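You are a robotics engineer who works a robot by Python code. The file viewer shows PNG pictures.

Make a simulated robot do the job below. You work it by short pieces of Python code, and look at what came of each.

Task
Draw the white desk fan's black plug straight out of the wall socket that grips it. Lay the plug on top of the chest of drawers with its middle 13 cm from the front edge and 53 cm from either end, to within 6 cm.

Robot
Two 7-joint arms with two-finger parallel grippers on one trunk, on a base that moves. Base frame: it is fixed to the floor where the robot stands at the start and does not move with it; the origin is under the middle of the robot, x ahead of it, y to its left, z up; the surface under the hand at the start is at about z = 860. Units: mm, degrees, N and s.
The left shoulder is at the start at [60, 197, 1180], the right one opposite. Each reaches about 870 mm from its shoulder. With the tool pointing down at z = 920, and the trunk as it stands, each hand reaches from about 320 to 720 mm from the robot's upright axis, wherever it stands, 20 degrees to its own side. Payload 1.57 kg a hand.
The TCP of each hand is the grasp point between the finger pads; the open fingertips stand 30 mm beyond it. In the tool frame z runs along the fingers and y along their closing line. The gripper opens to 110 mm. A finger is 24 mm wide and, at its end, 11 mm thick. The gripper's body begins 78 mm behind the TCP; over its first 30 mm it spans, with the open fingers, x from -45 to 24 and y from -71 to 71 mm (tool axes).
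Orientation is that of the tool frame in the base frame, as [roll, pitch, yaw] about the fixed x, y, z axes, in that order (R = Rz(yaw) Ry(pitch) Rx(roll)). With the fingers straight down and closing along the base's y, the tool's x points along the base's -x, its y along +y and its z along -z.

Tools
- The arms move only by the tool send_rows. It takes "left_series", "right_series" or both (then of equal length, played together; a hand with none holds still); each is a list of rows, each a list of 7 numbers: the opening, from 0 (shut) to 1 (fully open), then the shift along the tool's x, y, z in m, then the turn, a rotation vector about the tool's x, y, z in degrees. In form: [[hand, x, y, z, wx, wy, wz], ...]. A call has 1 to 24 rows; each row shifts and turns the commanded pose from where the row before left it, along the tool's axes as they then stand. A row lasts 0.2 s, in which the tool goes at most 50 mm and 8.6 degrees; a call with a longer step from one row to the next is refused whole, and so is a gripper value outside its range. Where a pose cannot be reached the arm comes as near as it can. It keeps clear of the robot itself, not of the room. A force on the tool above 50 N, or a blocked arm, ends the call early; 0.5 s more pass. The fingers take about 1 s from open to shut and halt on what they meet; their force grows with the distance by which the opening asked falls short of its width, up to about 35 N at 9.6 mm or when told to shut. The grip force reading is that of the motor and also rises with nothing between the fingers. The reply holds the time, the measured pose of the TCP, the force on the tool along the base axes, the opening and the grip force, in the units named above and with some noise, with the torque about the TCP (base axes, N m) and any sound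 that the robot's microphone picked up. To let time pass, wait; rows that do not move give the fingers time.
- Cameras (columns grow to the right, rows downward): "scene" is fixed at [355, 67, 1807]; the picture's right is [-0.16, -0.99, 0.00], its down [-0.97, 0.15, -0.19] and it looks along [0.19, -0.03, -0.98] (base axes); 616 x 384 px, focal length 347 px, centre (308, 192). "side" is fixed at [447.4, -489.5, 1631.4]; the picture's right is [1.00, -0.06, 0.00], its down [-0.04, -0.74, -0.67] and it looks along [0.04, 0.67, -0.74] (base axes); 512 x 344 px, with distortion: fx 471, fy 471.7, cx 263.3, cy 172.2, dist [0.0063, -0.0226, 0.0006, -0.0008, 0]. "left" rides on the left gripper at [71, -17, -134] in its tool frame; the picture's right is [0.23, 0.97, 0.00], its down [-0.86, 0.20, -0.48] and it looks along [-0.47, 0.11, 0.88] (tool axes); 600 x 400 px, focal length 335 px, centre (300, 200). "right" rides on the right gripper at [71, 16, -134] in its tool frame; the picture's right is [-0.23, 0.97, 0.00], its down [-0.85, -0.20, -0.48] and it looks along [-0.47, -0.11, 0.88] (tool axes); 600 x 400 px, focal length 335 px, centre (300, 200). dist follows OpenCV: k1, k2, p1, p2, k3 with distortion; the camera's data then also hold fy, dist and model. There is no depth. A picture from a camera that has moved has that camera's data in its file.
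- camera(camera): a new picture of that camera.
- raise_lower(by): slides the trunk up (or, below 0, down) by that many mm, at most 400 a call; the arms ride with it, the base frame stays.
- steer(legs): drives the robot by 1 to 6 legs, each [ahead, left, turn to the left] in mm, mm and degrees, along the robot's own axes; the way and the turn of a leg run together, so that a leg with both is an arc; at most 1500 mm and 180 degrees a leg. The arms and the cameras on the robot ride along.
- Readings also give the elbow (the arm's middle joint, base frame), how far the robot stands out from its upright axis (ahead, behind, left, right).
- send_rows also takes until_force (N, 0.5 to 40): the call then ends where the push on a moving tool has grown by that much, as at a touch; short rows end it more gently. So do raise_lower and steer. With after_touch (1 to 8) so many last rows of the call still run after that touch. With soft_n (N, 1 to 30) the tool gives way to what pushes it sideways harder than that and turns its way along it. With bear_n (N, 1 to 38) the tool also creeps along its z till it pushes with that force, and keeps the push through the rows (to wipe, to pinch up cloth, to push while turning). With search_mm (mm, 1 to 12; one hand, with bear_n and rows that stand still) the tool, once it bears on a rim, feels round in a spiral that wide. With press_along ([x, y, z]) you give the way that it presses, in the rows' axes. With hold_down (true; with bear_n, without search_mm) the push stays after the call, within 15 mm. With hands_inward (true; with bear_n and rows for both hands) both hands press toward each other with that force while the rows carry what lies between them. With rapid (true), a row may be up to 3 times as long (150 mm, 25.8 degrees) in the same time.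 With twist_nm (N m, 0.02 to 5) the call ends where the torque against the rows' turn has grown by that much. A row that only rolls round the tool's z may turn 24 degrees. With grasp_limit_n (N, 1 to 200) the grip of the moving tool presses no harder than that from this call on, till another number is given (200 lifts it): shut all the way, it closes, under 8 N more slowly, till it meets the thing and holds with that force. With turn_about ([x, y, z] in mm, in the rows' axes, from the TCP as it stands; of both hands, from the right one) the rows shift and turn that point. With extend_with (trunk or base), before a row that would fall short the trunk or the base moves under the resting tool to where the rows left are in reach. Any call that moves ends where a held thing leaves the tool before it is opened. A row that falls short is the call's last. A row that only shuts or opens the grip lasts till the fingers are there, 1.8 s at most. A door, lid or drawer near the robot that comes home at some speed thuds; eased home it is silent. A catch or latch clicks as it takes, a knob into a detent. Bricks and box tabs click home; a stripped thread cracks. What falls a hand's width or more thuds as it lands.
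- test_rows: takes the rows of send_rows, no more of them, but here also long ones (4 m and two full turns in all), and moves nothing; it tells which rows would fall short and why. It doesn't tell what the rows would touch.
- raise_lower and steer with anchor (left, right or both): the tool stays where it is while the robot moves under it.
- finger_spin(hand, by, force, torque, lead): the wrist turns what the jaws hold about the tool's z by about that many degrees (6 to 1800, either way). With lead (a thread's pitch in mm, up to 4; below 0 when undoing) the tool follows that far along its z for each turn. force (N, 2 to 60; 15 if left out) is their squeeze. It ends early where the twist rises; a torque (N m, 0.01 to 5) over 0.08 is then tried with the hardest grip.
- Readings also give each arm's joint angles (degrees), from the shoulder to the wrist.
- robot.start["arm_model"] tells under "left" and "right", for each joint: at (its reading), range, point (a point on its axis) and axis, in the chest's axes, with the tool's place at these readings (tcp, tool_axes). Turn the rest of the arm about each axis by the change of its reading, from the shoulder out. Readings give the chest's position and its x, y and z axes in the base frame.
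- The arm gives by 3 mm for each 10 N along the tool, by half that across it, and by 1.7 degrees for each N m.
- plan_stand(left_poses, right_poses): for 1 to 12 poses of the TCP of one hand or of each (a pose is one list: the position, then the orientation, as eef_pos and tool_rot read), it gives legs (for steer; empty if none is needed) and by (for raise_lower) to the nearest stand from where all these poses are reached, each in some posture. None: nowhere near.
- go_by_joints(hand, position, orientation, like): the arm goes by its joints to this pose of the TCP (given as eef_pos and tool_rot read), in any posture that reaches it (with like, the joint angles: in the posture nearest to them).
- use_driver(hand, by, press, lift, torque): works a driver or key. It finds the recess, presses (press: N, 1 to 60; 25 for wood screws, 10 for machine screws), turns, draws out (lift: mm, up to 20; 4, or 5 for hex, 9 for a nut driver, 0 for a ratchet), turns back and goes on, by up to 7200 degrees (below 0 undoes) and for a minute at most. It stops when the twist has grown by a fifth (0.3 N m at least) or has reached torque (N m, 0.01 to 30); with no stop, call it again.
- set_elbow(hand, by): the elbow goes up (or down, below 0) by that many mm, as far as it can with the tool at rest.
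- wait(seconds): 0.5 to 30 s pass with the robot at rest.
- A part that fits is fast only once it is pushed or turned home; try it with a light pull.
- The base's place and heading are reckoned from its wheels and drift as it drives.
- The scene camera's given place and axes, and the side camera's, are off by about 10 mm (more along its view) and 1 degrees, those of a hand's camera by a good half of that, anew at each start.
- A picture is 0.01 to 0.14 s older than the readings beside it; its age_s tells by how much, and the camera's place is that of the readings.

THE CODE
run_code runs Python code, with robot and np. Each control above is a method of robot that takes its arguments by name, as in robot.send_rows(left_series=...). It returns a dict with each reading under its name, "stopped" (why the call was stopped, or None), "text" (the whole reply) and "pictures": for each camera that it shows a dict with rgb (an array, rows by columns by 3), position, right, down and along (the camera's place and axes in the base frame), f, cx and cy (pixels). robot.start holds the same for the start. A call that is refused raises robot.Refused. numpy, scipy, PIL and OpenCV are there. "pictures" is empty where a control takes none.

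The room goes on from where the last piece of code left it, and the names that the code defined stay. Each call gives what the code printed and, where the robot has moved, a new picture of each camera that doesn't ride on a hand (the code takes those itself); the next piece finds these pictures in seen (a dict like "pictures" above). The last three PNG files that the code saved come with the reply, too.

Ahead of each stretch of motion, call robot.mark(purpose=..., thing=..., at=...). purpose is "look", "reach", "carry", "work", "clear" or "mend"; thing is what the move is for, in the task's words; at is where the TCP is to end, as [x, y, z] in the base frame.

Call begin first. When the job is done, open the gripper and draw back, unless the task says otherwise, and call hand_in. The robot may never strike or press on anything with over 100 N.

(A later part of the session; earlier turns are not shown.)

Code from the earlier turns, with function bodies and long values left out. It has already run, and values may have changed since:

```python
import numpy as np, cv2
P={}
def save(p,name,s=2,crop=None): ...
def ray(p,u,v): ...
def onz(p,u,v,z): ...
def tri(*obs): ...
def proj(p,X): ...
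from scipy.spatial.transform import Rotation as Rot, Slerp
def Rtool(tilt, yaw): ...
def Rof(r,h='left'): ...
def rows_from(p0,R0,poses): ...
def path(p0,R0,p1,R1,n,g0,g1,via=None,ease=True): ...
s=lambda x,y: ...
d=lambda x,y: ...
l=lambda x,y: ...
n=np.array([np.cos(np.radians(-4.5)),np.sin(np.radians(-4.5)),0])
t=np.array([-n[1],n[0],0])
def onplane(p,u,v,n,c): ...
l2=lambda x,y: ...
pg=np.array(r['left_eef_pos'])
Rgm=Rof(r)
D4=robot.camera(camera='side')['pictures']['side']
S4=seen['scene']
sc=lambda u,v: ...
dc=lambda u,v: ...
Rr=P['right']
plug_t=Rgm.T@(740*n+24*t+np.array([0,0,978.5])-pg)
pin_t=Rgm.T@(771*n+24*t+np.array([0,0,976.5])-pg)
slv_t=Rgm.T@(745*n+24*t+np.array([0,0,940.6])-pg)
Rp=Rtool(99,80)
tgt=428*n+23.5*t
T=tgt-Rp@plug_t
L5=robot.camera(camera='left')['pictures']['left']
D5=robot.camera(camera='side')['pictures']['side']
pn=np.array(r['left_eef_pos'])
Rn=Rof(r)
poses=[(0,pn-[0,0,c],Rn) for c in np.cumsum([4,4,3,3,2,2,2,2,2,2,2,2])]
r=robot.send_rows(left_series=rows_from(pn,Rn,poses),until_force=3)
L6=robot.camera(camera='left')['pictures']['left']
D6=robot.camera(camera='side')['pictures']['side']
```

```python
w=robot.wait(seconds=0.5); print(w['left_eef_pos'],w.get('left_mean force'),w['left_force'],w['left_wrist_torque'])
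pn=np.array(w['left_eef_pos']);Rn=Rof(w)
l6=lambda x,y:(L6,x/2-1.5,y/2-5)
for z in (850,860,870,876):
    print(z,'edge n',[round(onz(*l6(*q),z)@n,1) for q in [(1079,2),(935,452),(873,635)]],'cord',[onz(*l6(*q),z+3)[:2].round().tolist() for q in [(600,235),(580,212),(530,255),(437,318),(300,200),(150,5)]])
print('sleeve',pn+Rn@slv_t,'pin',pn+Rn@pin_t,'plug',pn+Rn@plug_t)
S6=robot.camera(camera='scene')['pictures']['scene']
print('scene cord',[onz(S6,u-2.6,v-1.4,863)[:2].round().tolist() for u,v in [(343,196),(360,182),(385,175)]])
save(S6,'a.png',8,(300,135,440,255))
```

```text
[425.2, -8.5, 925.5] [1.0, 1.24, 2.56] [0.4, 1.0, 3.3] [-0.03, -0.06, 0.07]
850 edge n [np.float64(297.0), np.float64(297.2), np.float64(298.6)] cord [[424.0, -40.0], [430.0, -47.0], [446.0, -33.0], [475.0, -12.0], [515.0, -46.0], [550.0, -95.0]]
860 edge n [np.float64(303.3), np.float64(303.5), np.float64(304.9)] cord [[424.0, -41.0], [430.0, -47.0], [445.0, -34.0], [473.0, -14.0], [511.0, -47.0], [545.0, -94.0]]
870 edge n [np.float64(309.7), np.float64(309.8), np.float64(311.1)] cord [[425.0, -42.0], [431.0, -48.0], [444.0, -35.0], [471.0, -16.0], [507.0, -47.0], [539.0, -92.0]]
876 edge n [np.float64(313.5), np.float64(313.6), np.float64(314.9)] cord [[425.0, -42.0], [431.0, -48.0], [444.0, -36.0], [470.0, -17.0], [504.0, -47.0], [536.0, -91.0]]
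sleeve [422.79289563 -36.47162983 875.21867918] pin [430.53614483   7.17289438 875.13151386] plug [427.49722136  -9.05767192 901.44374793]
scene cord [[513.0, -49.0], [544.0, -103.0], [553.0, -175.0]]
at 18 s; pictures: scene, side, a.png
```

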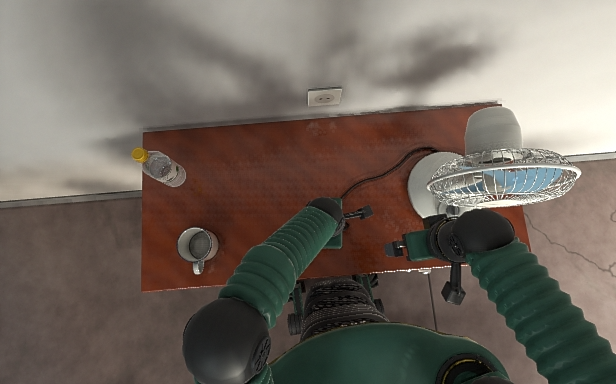

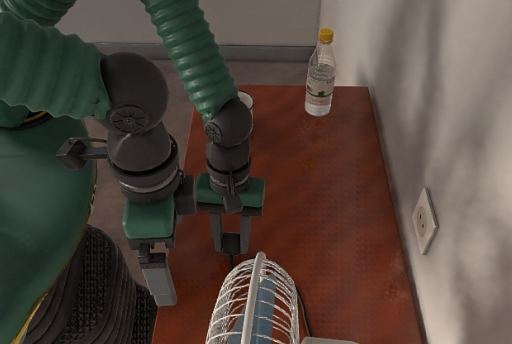

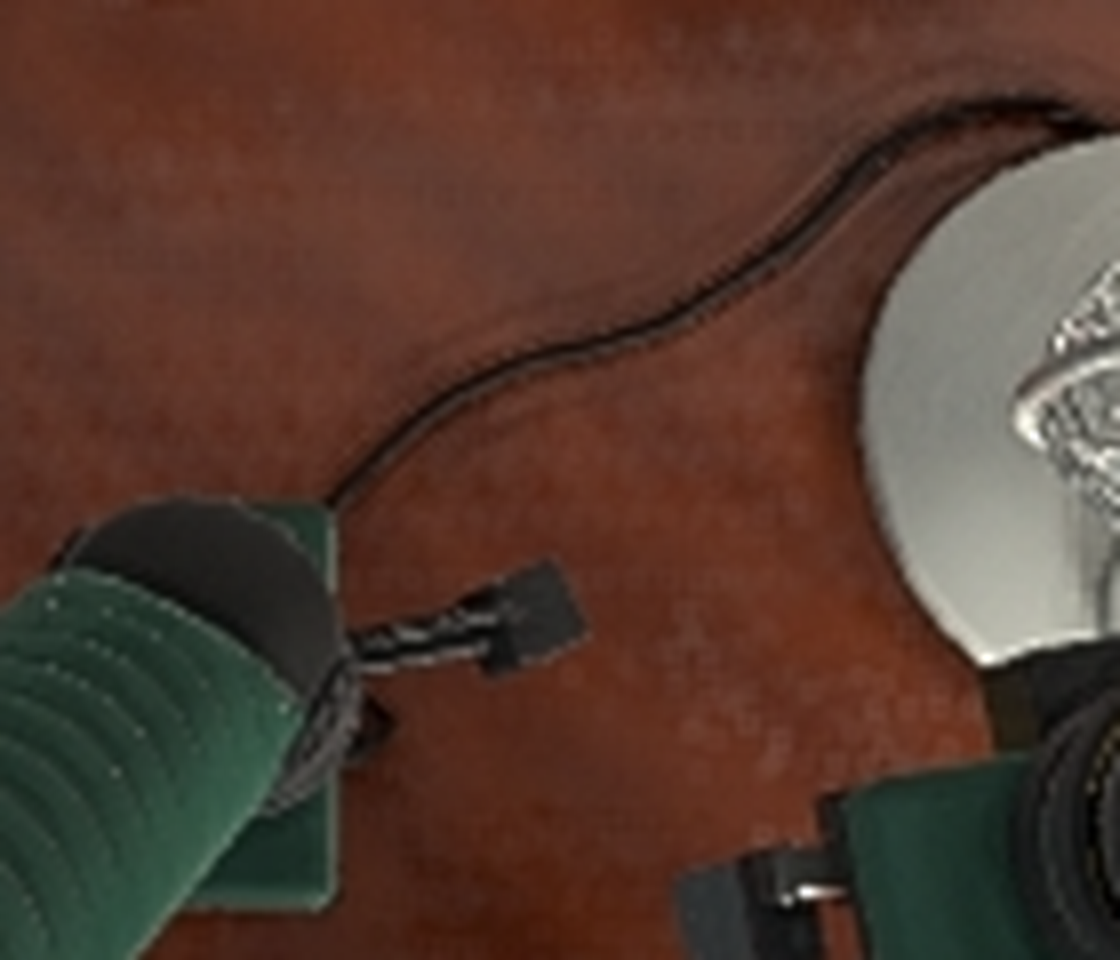

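```python
kink_t=Rn.T@(np.array([430,-47,858-3.])-pn)
for tl in (108,112,116,120):
    Rq=Rtool(tl,80); print(tl,[round(float((Rq@v)[2]),1) for v in (plug_t,pin_t,kink_t,np.array([-12,0,30]))])
Rq=Rtool(117,80)
T=tgt-Rq@plug_t+np.array([0,3,0]); T[2]=858-(Rq@pin_t)[2]
poses=path(pn,Rn,T+[0,0,5],Rq,7,0,0,ease=False)+[(0,T+[0,0,5-c],Rq) for c in np.arange(1.5,13,1.5)]
rows=rows_from(pn,Rn,poses)
tr=robot.test_rows(left_series=rows)['text']; print(T,tr)
if 'every row' in tr:
    robot.mark(purpose='carry',thing="the fan's black plug",at=T.round().tolist())
    r=robot.send_rows(left_series=rows,until_force=3); print(r['text'])
    L7=robot.camera(camera='left')['pictures']['left']; save(L7,'a.png',2)
    D7=robot.camera(camera='side')['pictures']['side']; save(D7,'b.png',8,(180,190,290,300))
```

```text
108 [-23.7, -52.3, -63.9, -32.2]
112 [-23.4, -52.8, -60.4, -32.3]
116 [-23.0, -53.0, -56.6, -32.2]
120 [-22.4, -52.9, -52.6, -32.0]
[4.27600128e+02 7.11354509e-01 9.10965566e+02] every row is in reach
t: 21.6
left_eef_pos: [425.2, 1.7, 909.7]
left_tool_rot: [179.5, -27.3, -99.9]
left_force: [-0.6, 2.0, 2.0]
left_wrist_torque: [-0.03, -0.02, 0.02]
left_opening: 35.1
left_grip_force: 35.2
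left_joint angles: [21.8, 50.6, 42.1, 113.8, -9.1, 25.5, 96.7]
left_elbow: [306.5, 272.4, 1359.6]
right_eef_pos: [348.7, -150.1, 1120.4]
right_tool_rot: [180.0, -0.1, 180.0]
right_force: [-0.2, 0.6, -0.4]
right_wrist_torque: [-0.01, -0.02, 0.0]
right_opening: 109.9
right_grip_force: 0.0
right_joint angles: [-11.1, -5.1, -2.0, 125.8, -0.2, 59.4, 9.3]
right_elbow: [68.9, -197.5, 1492.1]
left joints allow a turn about the tool's z of: [310.0, -130.0]
trunk travel left (down, up): [-675.0, 315.0]
robot x, y, heading: [4.3, 0.0, -0.2]
stands out: [497.0, 289.0, 340.0, 275.0]
chest position: [1.6, 0.8, 1178.6]
chest axes: [[1.0, 0.0, -0.0017], [0.0, 1.0, -0.0005], [0.0017, 0.0005, 1.0]]
stopped in row 13 (left hand): the force on the tool changed by as much as was asked; the commanded pose now lies on the row's line, as far along as the tool got
at 22 s; pictures: scene, side, a.png, b.png
```

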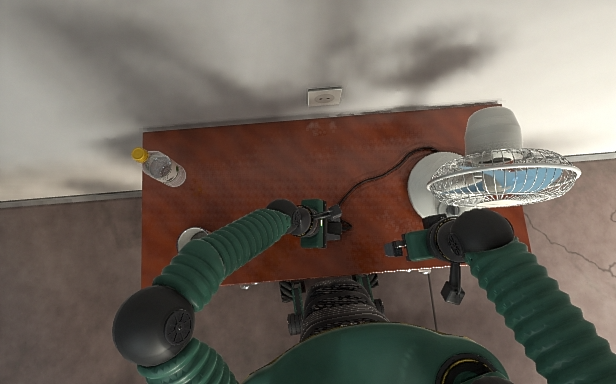

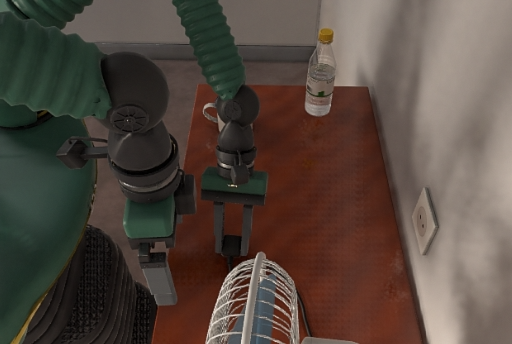

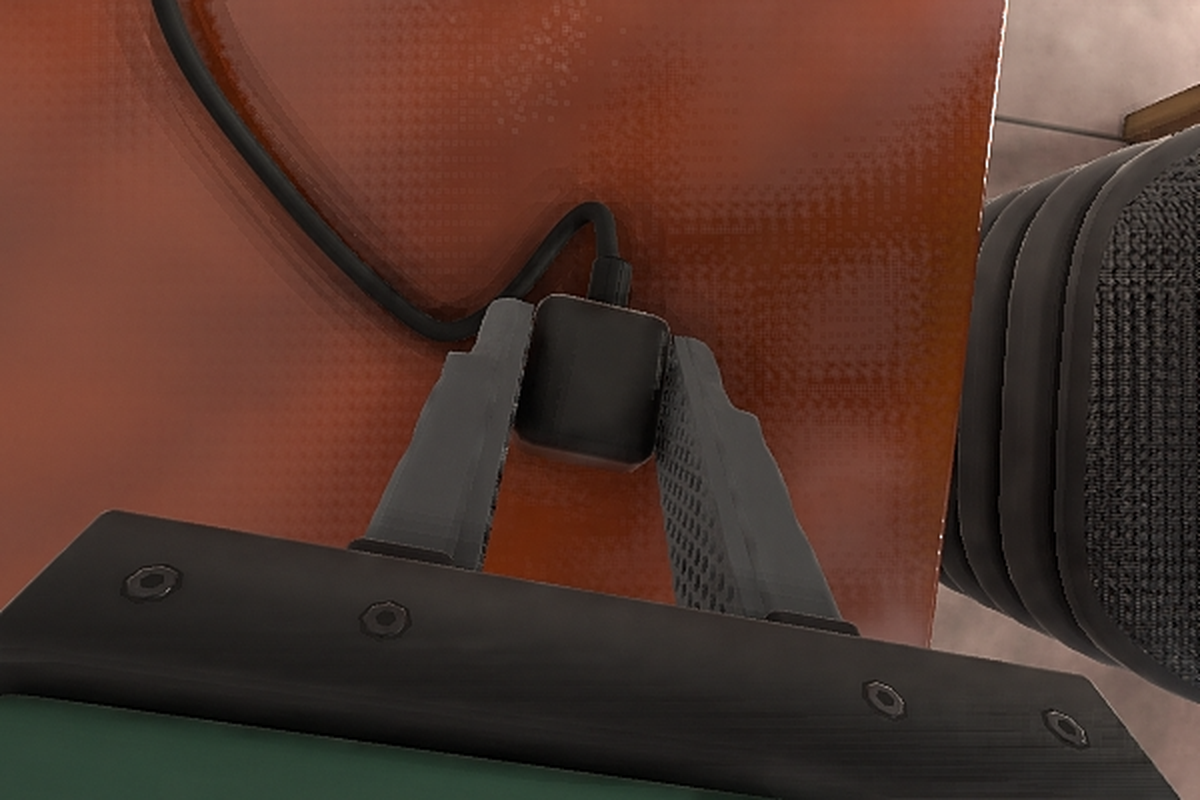

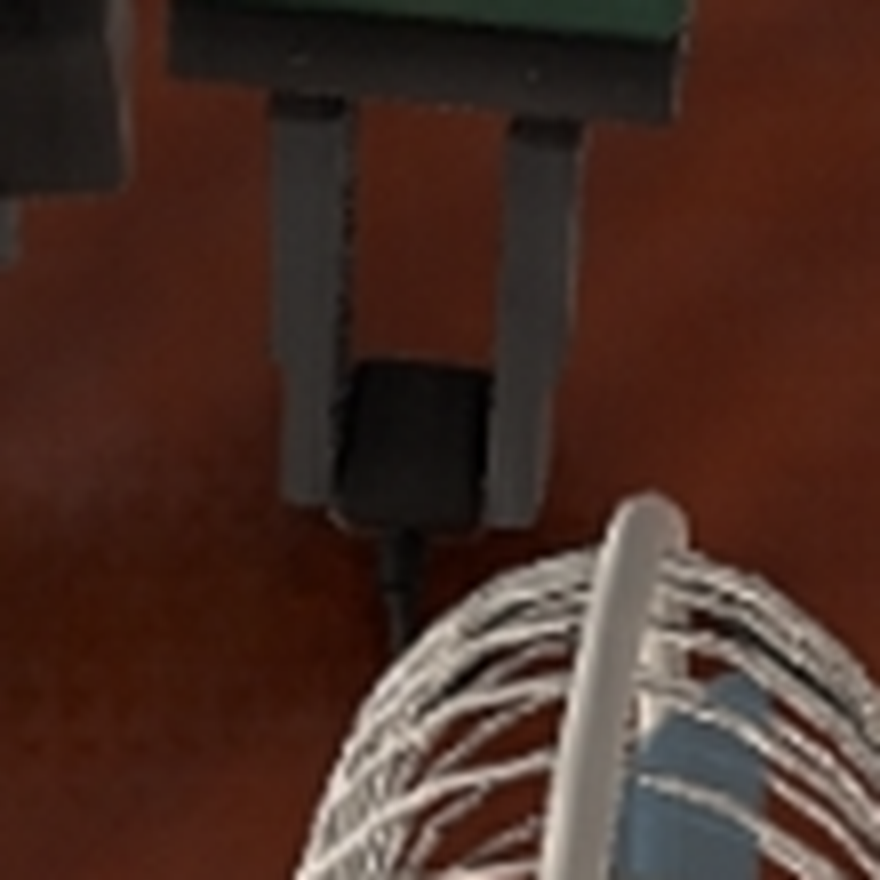

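```python
pn=np.array(r['left_eef_pos']);Rn=Rof(r)
back=pn-110*Rn[:,2]+[0,0,40]
robot.mark(purpose='clear',thing="the fan's black plug",at=back.round().tolist())
r=robot.send_rows(left_series=[[g,0,0,0,0,0,0] for g in (0.30,0.36,0.42,0.50,0.60,0.68)]); print(r['text'])
L8=robot.camera(camera='left')['pictures']['left']; save(L8,'a.png',2)
D8=robot.camera(camera='side')['pictures']['side']; save(D8,'b.png',8,(180,190,290,300))
```

```text
t: 23.7
left_eef_pos: [425.4, 0.4, 910.5]
left_tool_rot: [179.9, -27.0, -100.3]
left_force: [-0.1, 0.8, -0.5]
left_mean force: [0.04, 0.17, 0.2]
left_wrist_torque: [0.04, -0.02, -0.01]
left_opening: 74.9
left_grip_force: 0.0
left_joint angles: [21.3, 50.3, 41.9, 114.0, -9.2, 25.2, 96.8]
left_elbow: [306.5, 269.3, 1356.7]
right_eef_pos: [348.7, -150.6, 1120.4]
right_tool_rot: [180.0, -0.1, 180.0]
right_force: [-0.3, -0.3, -0.1]
right_mean force: [-0.11, -0.11, -0.21]
right_wrist_torque: [0.0, -0.03, 0.0]
right_opening: 109.9
right_grip_force: 0.1
right_joint angles: [-11.1, -5.2, -2.0, 125.8, -0.2, 59.4, 9.3]
right_elbow: [65.8, -194.3, 1493.1]
left joints allow a turn about the tool's z of: [310.0, -130.0]
trunk travel left (down, up): [-675.0, 315.0]
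robot x, y, heading: [4.3, 0.0, -0.2]
stands out: [496.0, 289.0, 336.0, 276.0]
chest position: [1.8, 0.3, 1178.7]
chest axes: [[1.0, 0.0, -0.0019], [0.0, 1.0, -0.0001], [0.0019, 0.0001, 1.0]]
at 24 s; pictures: scene, side, a.png, b.png
```

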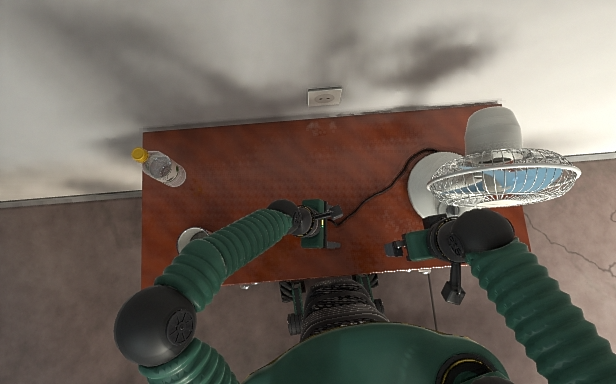

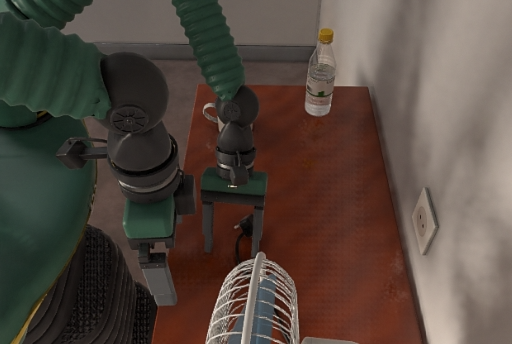

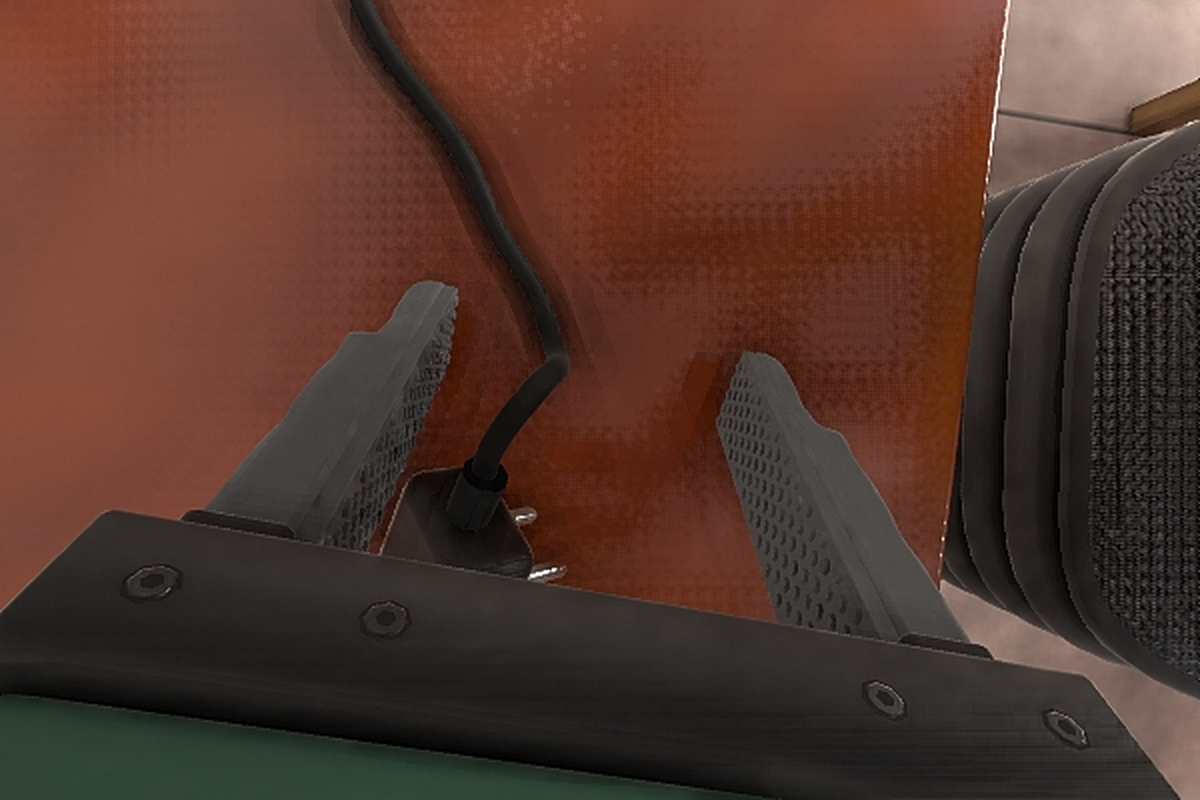

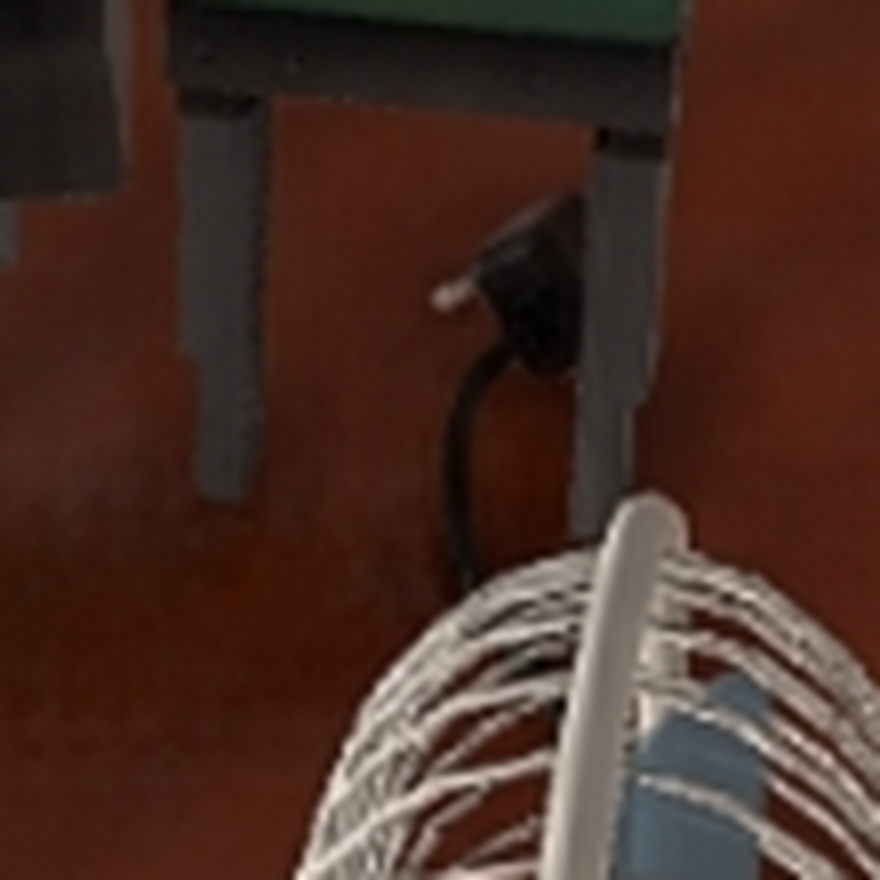

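```python
l8=lambda x,y:(L8,x/2-1.5,y/2-5)
d8=lambda x,y:(D8,180+x/8+2.75,190+y/8-0.9)
for nm,a,b in [('upper pin tip',(565,570),(440,298)),('sleeve end',(485,475),(505,345)),('centre',(455,565),(550,280))]:
    X,e=tri(l8(*a),d8(*b)); print(nm,X,e,'n',round(X@n-298,1),'t',round(X@t-23.5,1))
for z in (870,878): 
    X=onz(*d8(550,280),z); print(X.round(),X@n-298,X@t-23.5)
S8=robot.camera(camera='scene')['pictures']['scene']
save(S8,'a.png',10,(290,185,380,265))
L9=robot.camera(camera='left')['pictures']['left']; save(L9,'b.png',6,(160,150,340,310))
```

```text
upper pin tip [430.1  49.  874. ] [0.6, 0.6] n 126.9 t 59.1
sleeve end [448.4  18.4 897.9] [3.4, 3.4] n 147.6 t 30.0
centre [458.1  43.1 888.3] [1.7, 1.7] n 155.3 t 55.4
[457.  56. 870.] 152.93332717486146 67.82271501506102
[457.  50. 878.] 153.28523907710598 62.10470975686518
at 24 s; pictures: a.png, b.png
```

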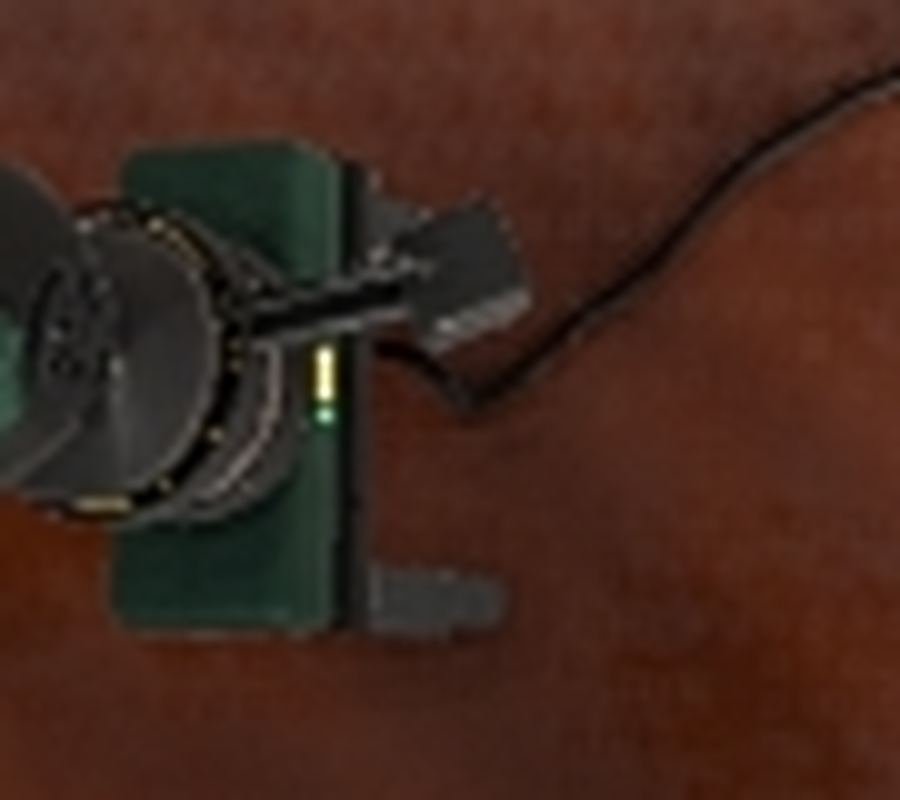

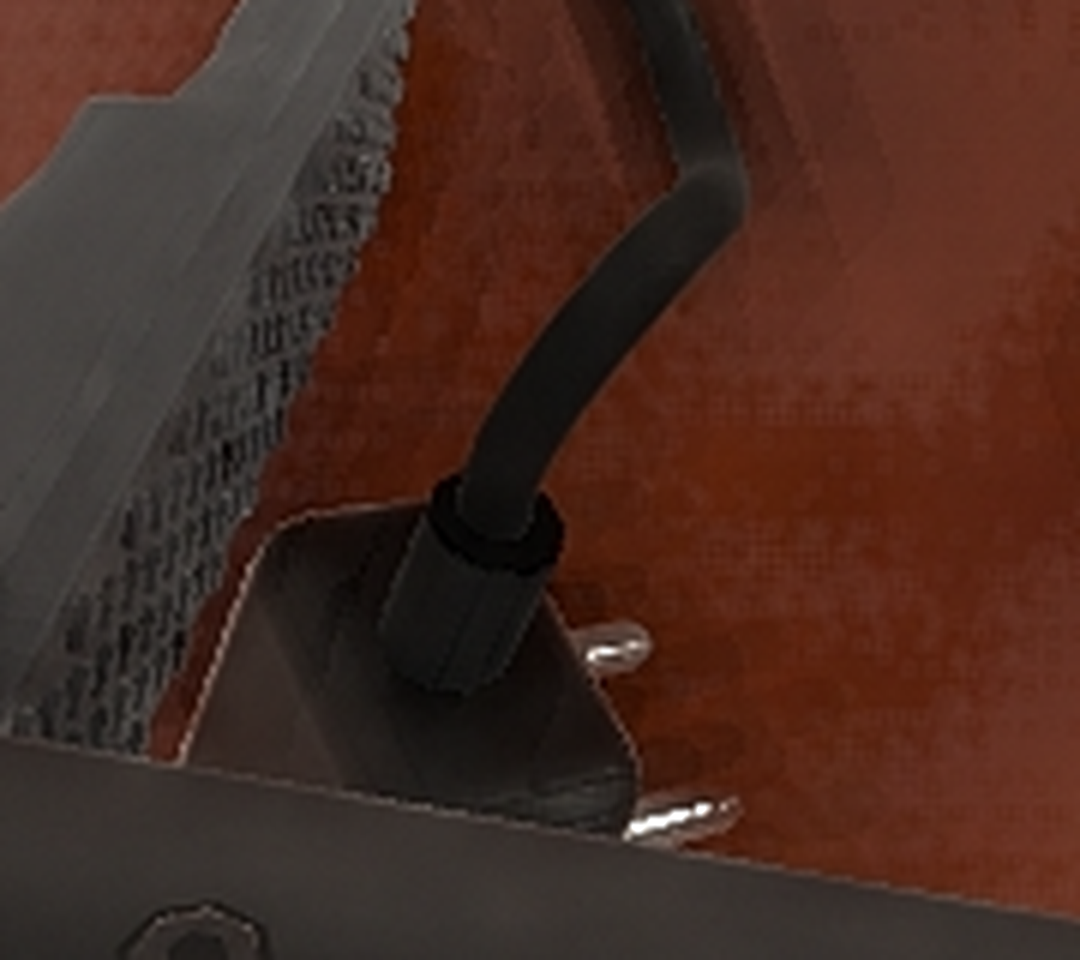

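```python
pn=np.array(r['left_eef_pos']);Rn=Rof(r)
H=np.array([452,48,975.]);Rh=Rtool(100,80)
poses=path(pn,Rn,H,Rh,7,0.72,0.8,via=pn-55*Rn[:,2]+[0,-8,10])
robot.mark(purpose='mend',thing="the fan's black plug",at=H.tolist())
r=robot.send_rows(left_series=rows_from(pn,Rn,poses)); print(r['text'])
L10=robot.camera(camera='left')['pictures']['left']; save(L10,'a.png',2); save(L10,'c.png',7,(220,90,380,230))
D10=robot.camera(camera='side')['pictures']['side']; save(D10,'b.png',12,(210,195,290,275))
```

```text
t: 25.7
left_eef_pos: [453.9, 49.5, 976.0]
left_tool_rot: [179.8, -10.2, -100.0]
left_force: [0.4, -0.2, 0.1]
left_wrist_torque: [0.0, 0.0, -0.01]
left_opening: 88.0
left_grip_force: 0.1
left_joint angles: [12.4, 34.8, 33.7, 109.8, -13.0, 39.7, 106.1]
left_elbow: [260.7, 221.3, 1415.9]
right_eef_pos: [348.6, -150.8, 1120.3]
right_tool_rot: [180.0, -0.1, 180.0]
right_force: [-1.1, 1.2, 0.1]
right_wrist_torque: [0.0, 0.04, 0.02]
right_opening: 109.9
right_grip_force: 0.1
right_joint angles: [-11.1, -5.2, -2.0, 125.8, -0.2, 59.4, 9.3]
right_elbow: [65.8, -194.3, 1493.1]
left joints allow a turn about the tool's z of: [320.0, -100.0]
trunk travel left (down, up): [-675.0, 315.0]
robot x, y, heading: [4.3, 0.0, -0.2]
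stands out: [518.0, 289.0, 282.0, 276.0]
chest position: [1.6, 0.1, 1178.7]
chest axes: [[1.0, 0.0, -0.0017], [0.0, 1.0, 0.0001], [0.0017, -0.0001, 1.0]]
at 26 s; pictures: scene, side, a.png, c.png, b.png
```

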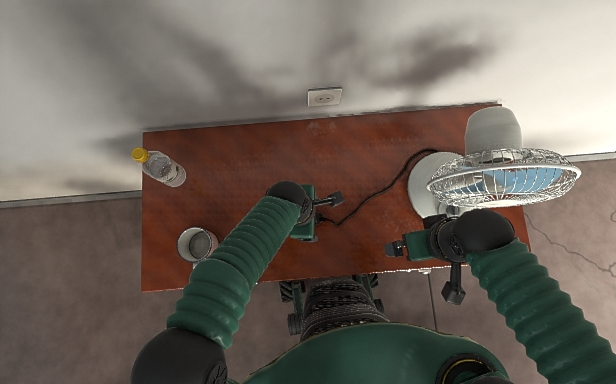

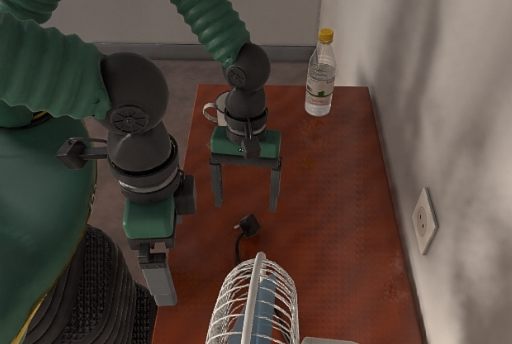

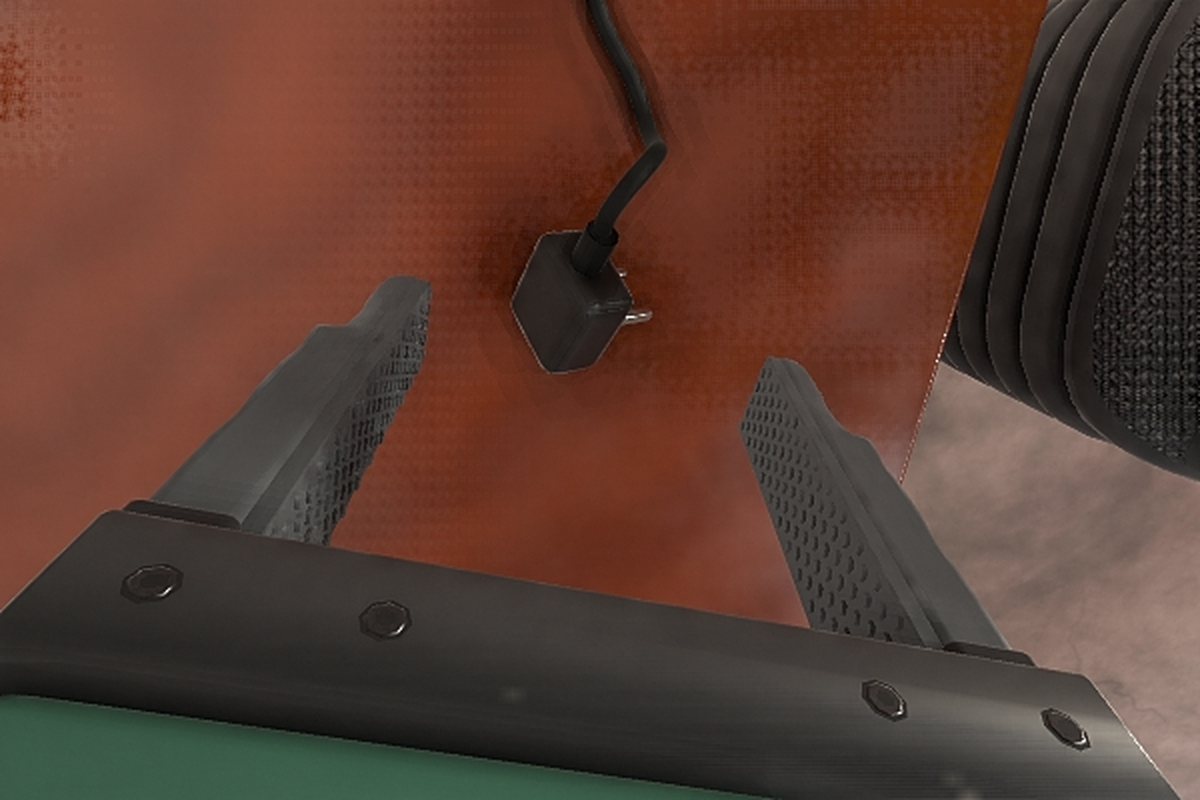

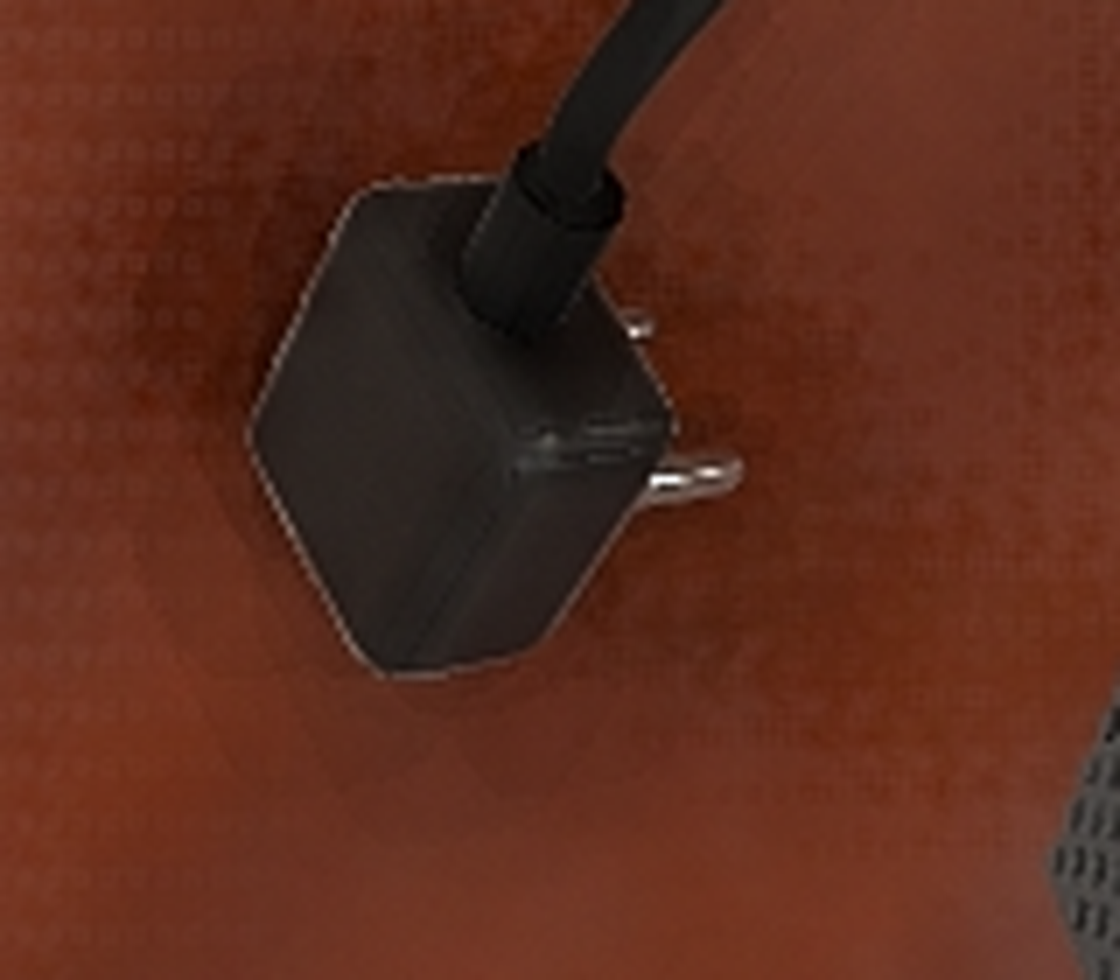

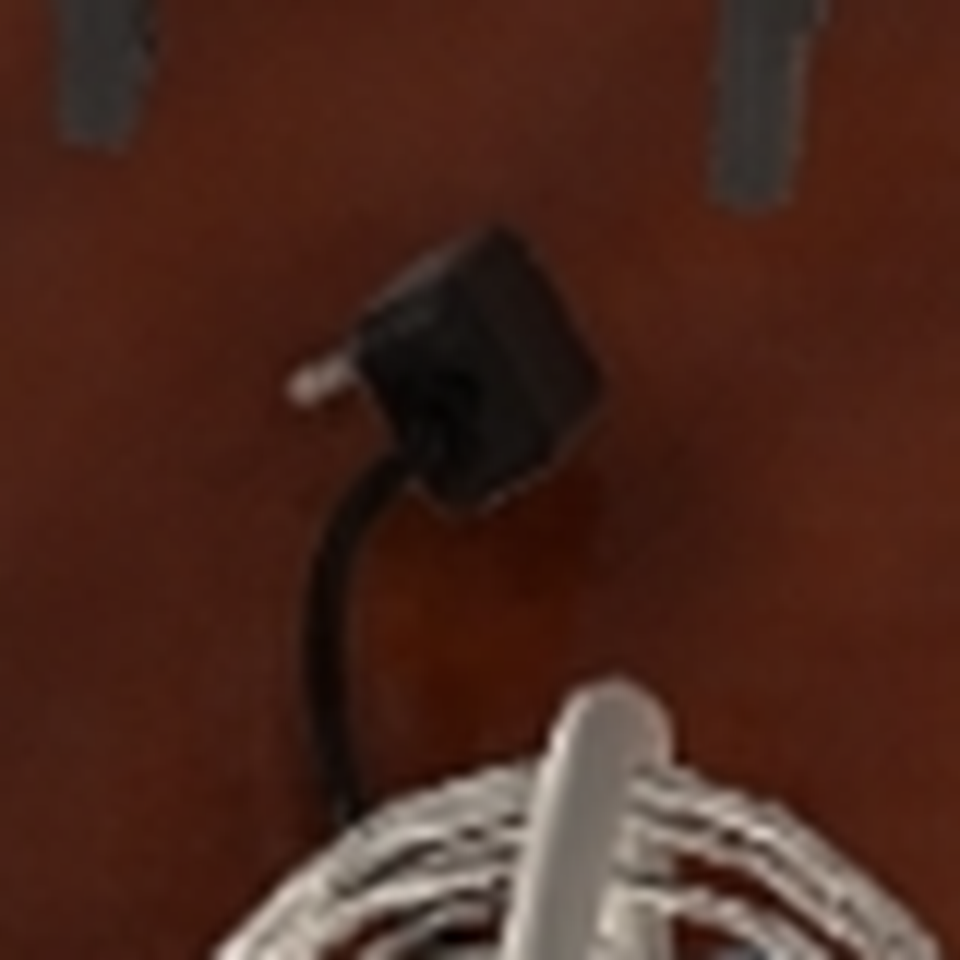

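```python
from scipy.optimize import least_squares
S10=seen['scene']
lc=lambda x,y:np.array([220+x/7-1.5,90+y/7-5]); dcx=lambda x,y:np.array([210+x/12+2.75,195+y/12-0.9])
def obs(sg):
    b1=17*sg;b2=-17*sg;a=11.;c=18.
    return [(L10,(-a,b1,-c),lc(250,435)),(L10,(-a,b1,c),lc(358,188)),(L10,(-a,b2,c),lc(525,450)),(L10,(-a,b2,-c),lc(385,685)),
     (L10,(a,b2,c),lc(678,420)),(L10,(a,b2,-c),lc(540,652)),(L10,(30,-9.5*sg,0),lc(740,467)),(L10,(30,9.5*sg,0),lc(653,325)),(L10,(-1,0,36),lc(572,185)),
     (D10,(-a,b2,-c),dcx(500,225)),(D10,(-a,b1,-c),dcx(605,385)),(D10,(-a,b1,c),dcx(545,455)),(D10,(-a,b2,c),dcx(447,285)),(D10,(a,b2,c),dcx(354,340)),(D10,(a,b1,c),dcx(462,518)),(D10,(30,-9.5*sg,0),dcx(292,393)),
     (L8,(30,-9.5*sg,0),np.array([160+738/6-1.5,150+803/6-5])),(L8,(30,9.5*sg,0),np.array([160+648/6-1.5,150+642/6-5])),(L8,(-1,0,36),np.array([160+497/6-1.5,150+522/6-5]))]
best=None
for sg in (1,-1):
    O=obs(sg)
    f=lambda q:np.concatenate([proj(p,q[:3]+Rot.from_rotvec(q[3:]).apply(X))-uv for p,X,uv in O])
    for k in range(20):
        s_=least_squares(f,np.r_[458,43,880,Rot.random(random_state=k).as_rotvec()])
        if best is None or s_.cost<best[0].cost: best=(s_,sg)
s_,sg=best; Pc=s_.x[:3]; Rpl=Rot.from_rotvec(s_.x[3:]).as_matrix()
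print(sg,np.sqrt(np.mean(s_.fun**2)),Pc.round(1),'from front',Pc@n-298,'off middle',Pc@t-23.5); print('pins',Rpl[:,0].round(2),'width',Rpl[:,1].round(2),'sleeve',Rpl[:,2].round(2))
print([round((Pc+Rpl@np.array([i*11,j*17,k*18]))[2]) for i in(-1,1) for j in(-1,1) for k in (-1,1)],[(Pc+Rpl@np.array([30,j*9.5,0])).round() for j in (-1,1)], (Pc+Rpl@np.array([0,0,36])).round())
l10=lambda x,y:(L10,x/2-1.5,y/2-5)
print('kink',tri(l10(657,150),l8(560,365)),tri(l10(657,150),l8(560,365),(S8,290+47.5-2.6,185+40.5-1.4)))
save(S10,'a.png',8,(300,135,440,255))
```

```text
1 1.9545793904225108 [460.8  42.2 884.4] from front 158.07831215820238 off middle 54.73266199658757
pins [-0.85 -0.07 -0.53] width [ 0.43 -0.66 -0.62] sleeve [-0.3  -0.75  0.59]
[890, 911, 869, 890, 879, 900, 858, 879] [array([431.,  46., 875.]), array([440.,  34., 863.])] [450.  15. 906.]
kink (array([433.8,  -9.8, 878.2]), [0.9, 0.9]) (array([433.9, -12. , 890. ]), [2.4, 3.4, 5.6])
at 26 s; pictures: a.png
```

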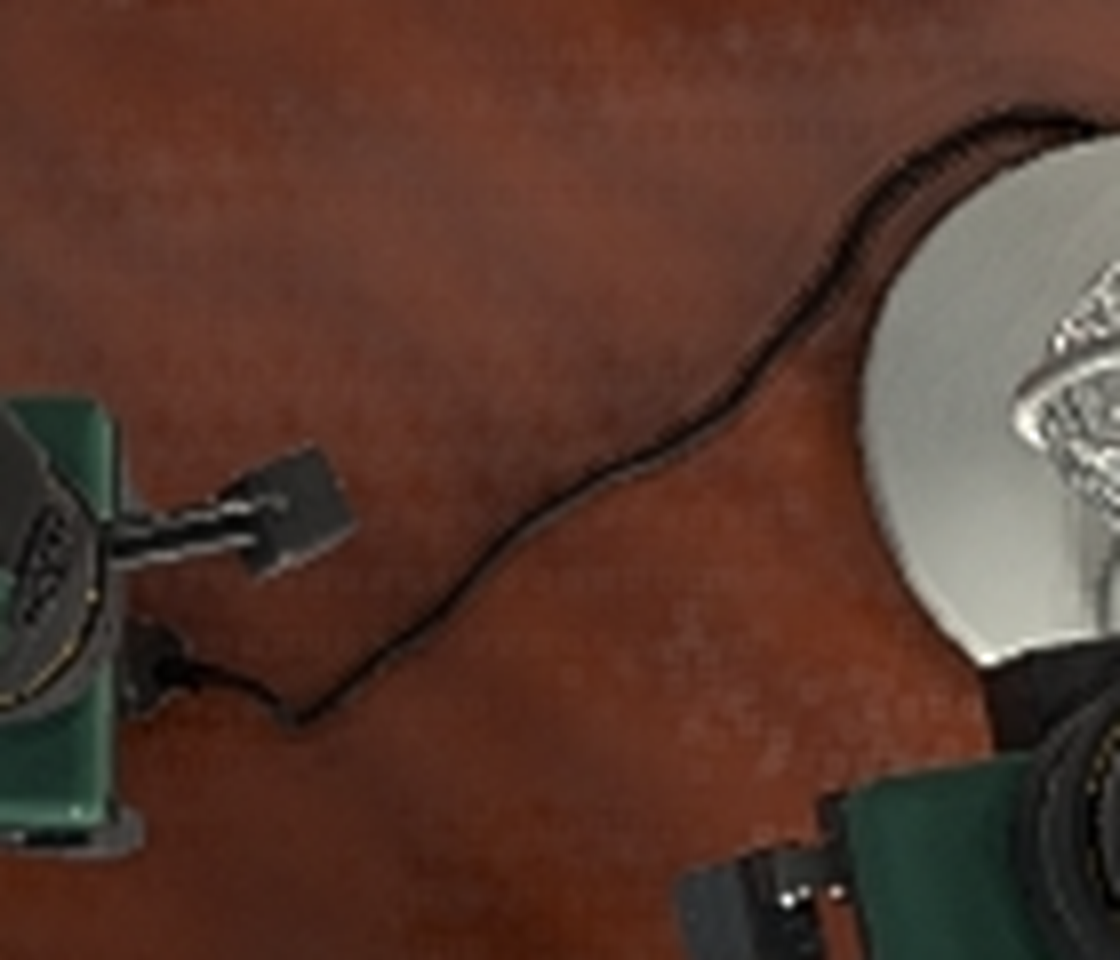

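```python
b=Rpl[:,1]; h=np.r_[b[:2],0]; h/=np.linalg.norm(h); ez=np.array([0,0,1.])
lam=np.radians(24)
yt=-(np.cos(lam)*h-np.sin(lam)*ez); zt=-(np.sin(lam)*h+np.cos(lam)*ez); R2=np.column_stack([np.cross(yt,zt),yt,zt])
G2=Pc-26*zt
pn=np.array(r['left_eef_pos']);Rn=Rof(r)
A=G2-38*zt
poses=path(pn,Rn,A,R2,9,0.78,0.56,via=[470,30,975])+[(0.55,G2-c*zt,R2) for c in (26,16)]
Rz=lambda a:Rot.from_euler('z',a,degrees=True).as_matrix()
R3=Rz(55)@R2; G3=np.r_[tgt[:2],Pc[2]]-26*R3[:,2]
rest=[(0.55,G2,R2)]+path(G2,R2,G3+[0,0,6],R3,10,0,0)+[(0.6,G3-90*R3[:,2],R3)]
tr=robot.test_rows(left_series=rows_from(pn,Rn,poses+rest))['text']; print(G2,G3,tr)
if 'every row' in tr:
    robot.mark(purpose='mend',thing="the fan's black plug",at=G2.round().tolist())
    r=robot.send_rows(left_series=rows_from(pn,Rn,poses)); print(r['text'],poses[-1][1])
    L11=robot.camera(camera='left')['pictures']['left']; save(L11,'a.png',2)
    D11=robot.camera(camera='side')['pictures']['side']; save(D11,'b.png',10,(205,180,300,275))
    print(proj(L11,Pc)*2+[3,10])
```

```text
[466.6510677   33.39205853 908.20069852] [439.09605513 -10.42519164 908.20069852] every row is in reach
t: 28.8
left_eef_pos: [470.9, 26.8, 920.1]
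left_tool_rot: [156.1, 0.3, -146.3]
left_force: [0.1, -0.1, -0.6]
left_wrist_torque: [0.03, 0.01, -0.02]
left_opening: 60.9
left_grip_force: 0.0
left_joint angles: [-11.1, 58.7, 28.6, 77.7, -35.4, 75.0, 83.4]
left_elbow: [334.5, 125.4, 1316.3]
right_eef_pos: [350.7, -152.7, 1120.6]
right_tool_rot: [179.9, -0.1, 180.0]
right_force: [-0.2, 0.3, 0.6]
right_wrist_torque: [-0.01, 0.01, -0.01]
right_opening: 109.9
right_grip_force: 0.2
right_joint angles: [-11.1, -5.3, -2.0, 125.8, -0.2, 59.4, 9.3]
right_elbow: [67.0, -196.4, 1491.5]
left joints allow a turn about the tool's z of: [270.0, -100.0]
trunk travel left (down, up): [-675.0, 315.0]
robot x, y, heading: [4.3, 0.0, -0.2]
stands out: [582.0, 289.0, 275.0, 277.0]
chest position: [3.0, -1.9, 1179.4]
chest axes: [[1.0, 0.0, -0.0021], [0.0, 1.0, 0.0006], [0.0021, -0.0006, 1.0]] [470.24530085  27.96686079 922.81742584]
[609.87595385 344.03282838]
at 29 s; pictures: scene, side, a.png, b.png
```

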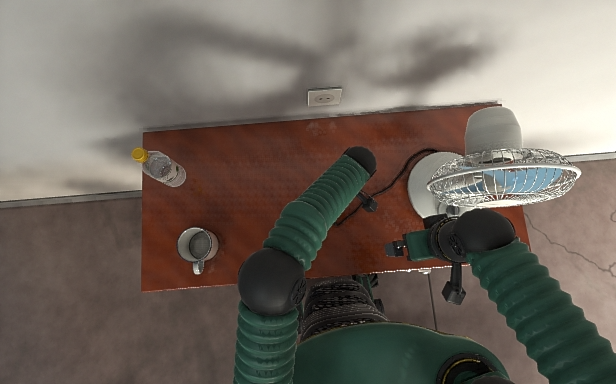

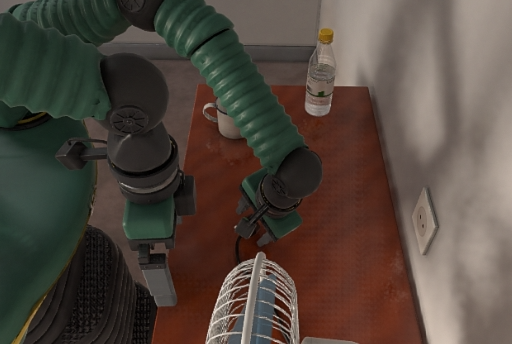

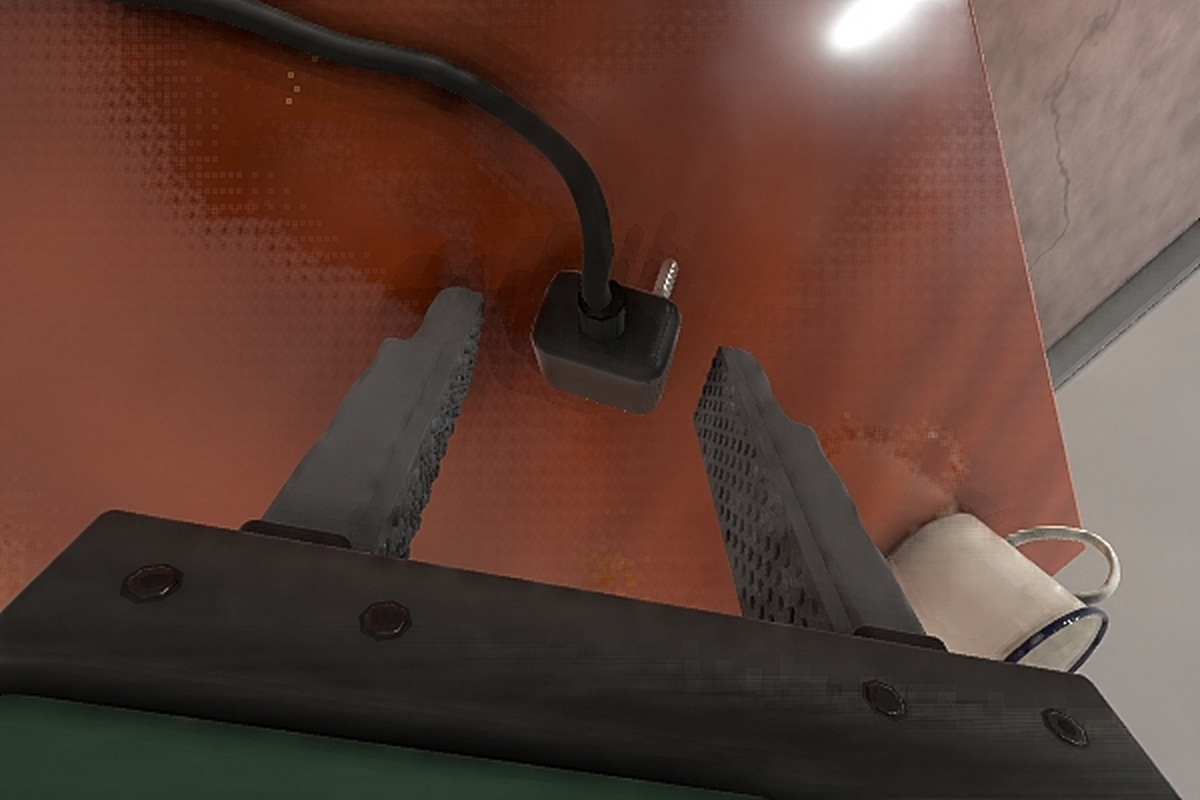

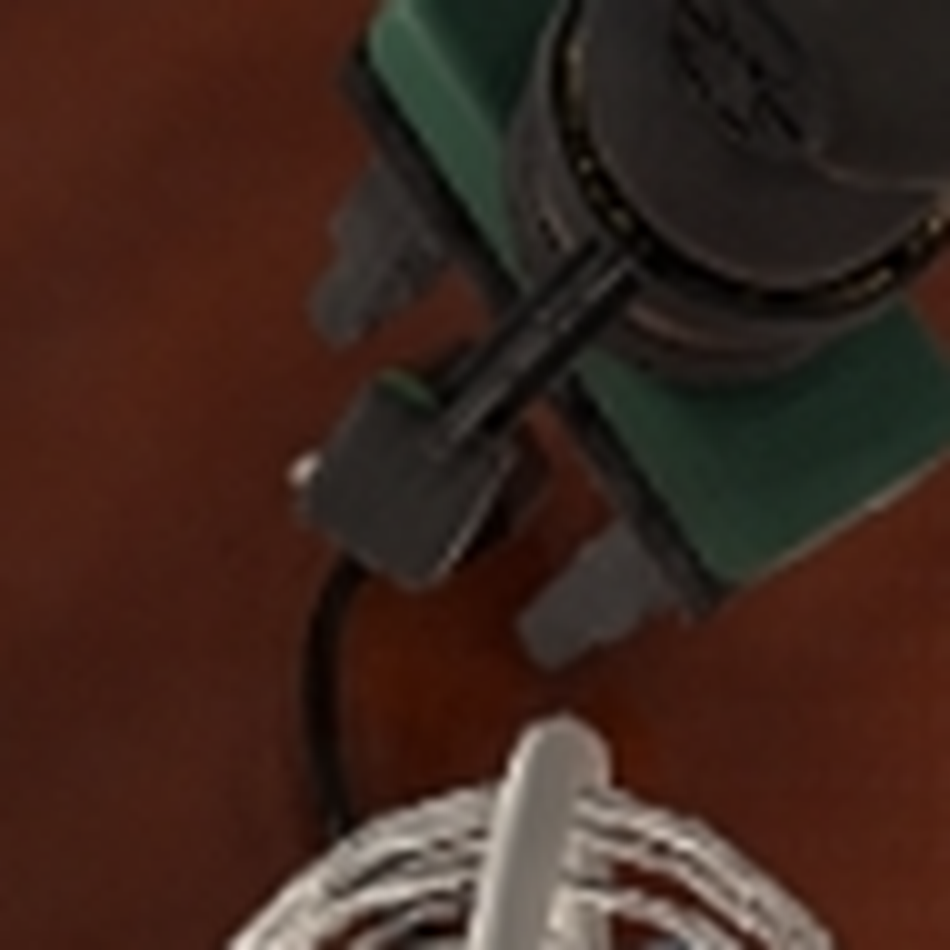

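```python
pn=np.array(r['left_eef_pos']);Rn=Rof(r)
r=robot.send_rows(left_series=rows_from(pn,Rn,path(pn,Rn,G2,Rn,3,0.55,0.47,ease=False)),until_force=4); print(r['stopped'],r['left_eef_pos'],r['left_force'])
if r['stopped'] is None:
    r=robot.send_rows(left_series=[[0,0,0,0,0,0,0]],grasp_limit_n=15); print(r['text'])
L12=robot.camera(camera='left')['pictures']['left']; save(L12,'a.png',2)
```

```text
None [467.2, 32.5, 908.1] [-0.2, -0.4, -0.5]
t: 31.7
left_eef_pos: [467.4, 32.4, 908.2]
left_tool_rot: [156.2, 0.1, -146.2]
left_force: [0.0, 0.3, 1.4]
left_mean force: [-0.07, -0.04, 0.6]
left_wrist_torque: [0.03, -0.02, 0.0]
left_opening: 35.3
left_grip_force: 13.5
left_joint angles: [-9.8, 59.7, 29.4, 79.3, -36.9, 73.3, 84.3]
left_elbow: [338.2, 133.8, 1314.1]
right_eef_pos: [350.5, -152.8, 1120.6]
right_tool_rot: [179.9, -0.1, 180.0]
right_force: [0.0, -0.1, 1.1]
right_mean force: [0.01, -0.16, 0.03]
right_wrist_torque: [-0.05, 0.03, 0.01]
right_opening: 109.9
right_grip_force: 0.1
right_joint angles: [-11.1, -5.1, -2.0, 126.0, -0.2, 59.2, 9.3]
right_elbow: [67.8, -197.8, 1497.2]
left joints allow a turn about the tool's z of: [270.0, -100.0]
trunk travel left (down, up): [-675.0, 315.0]
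robot x, y, heading: [4.3, 0.0, -0.2]
stands out: [579.0, 289.0, 274.0, 277.0]
chest position: [1.2, -0.9, 1179.7]
chest axes: [[1.0, 0.0, -0.0019], [0.0, 1.0, 0.0008], [0.0019, -0.0008, 1.0]]
at 32 s; pictures: scene, side, a.png
```

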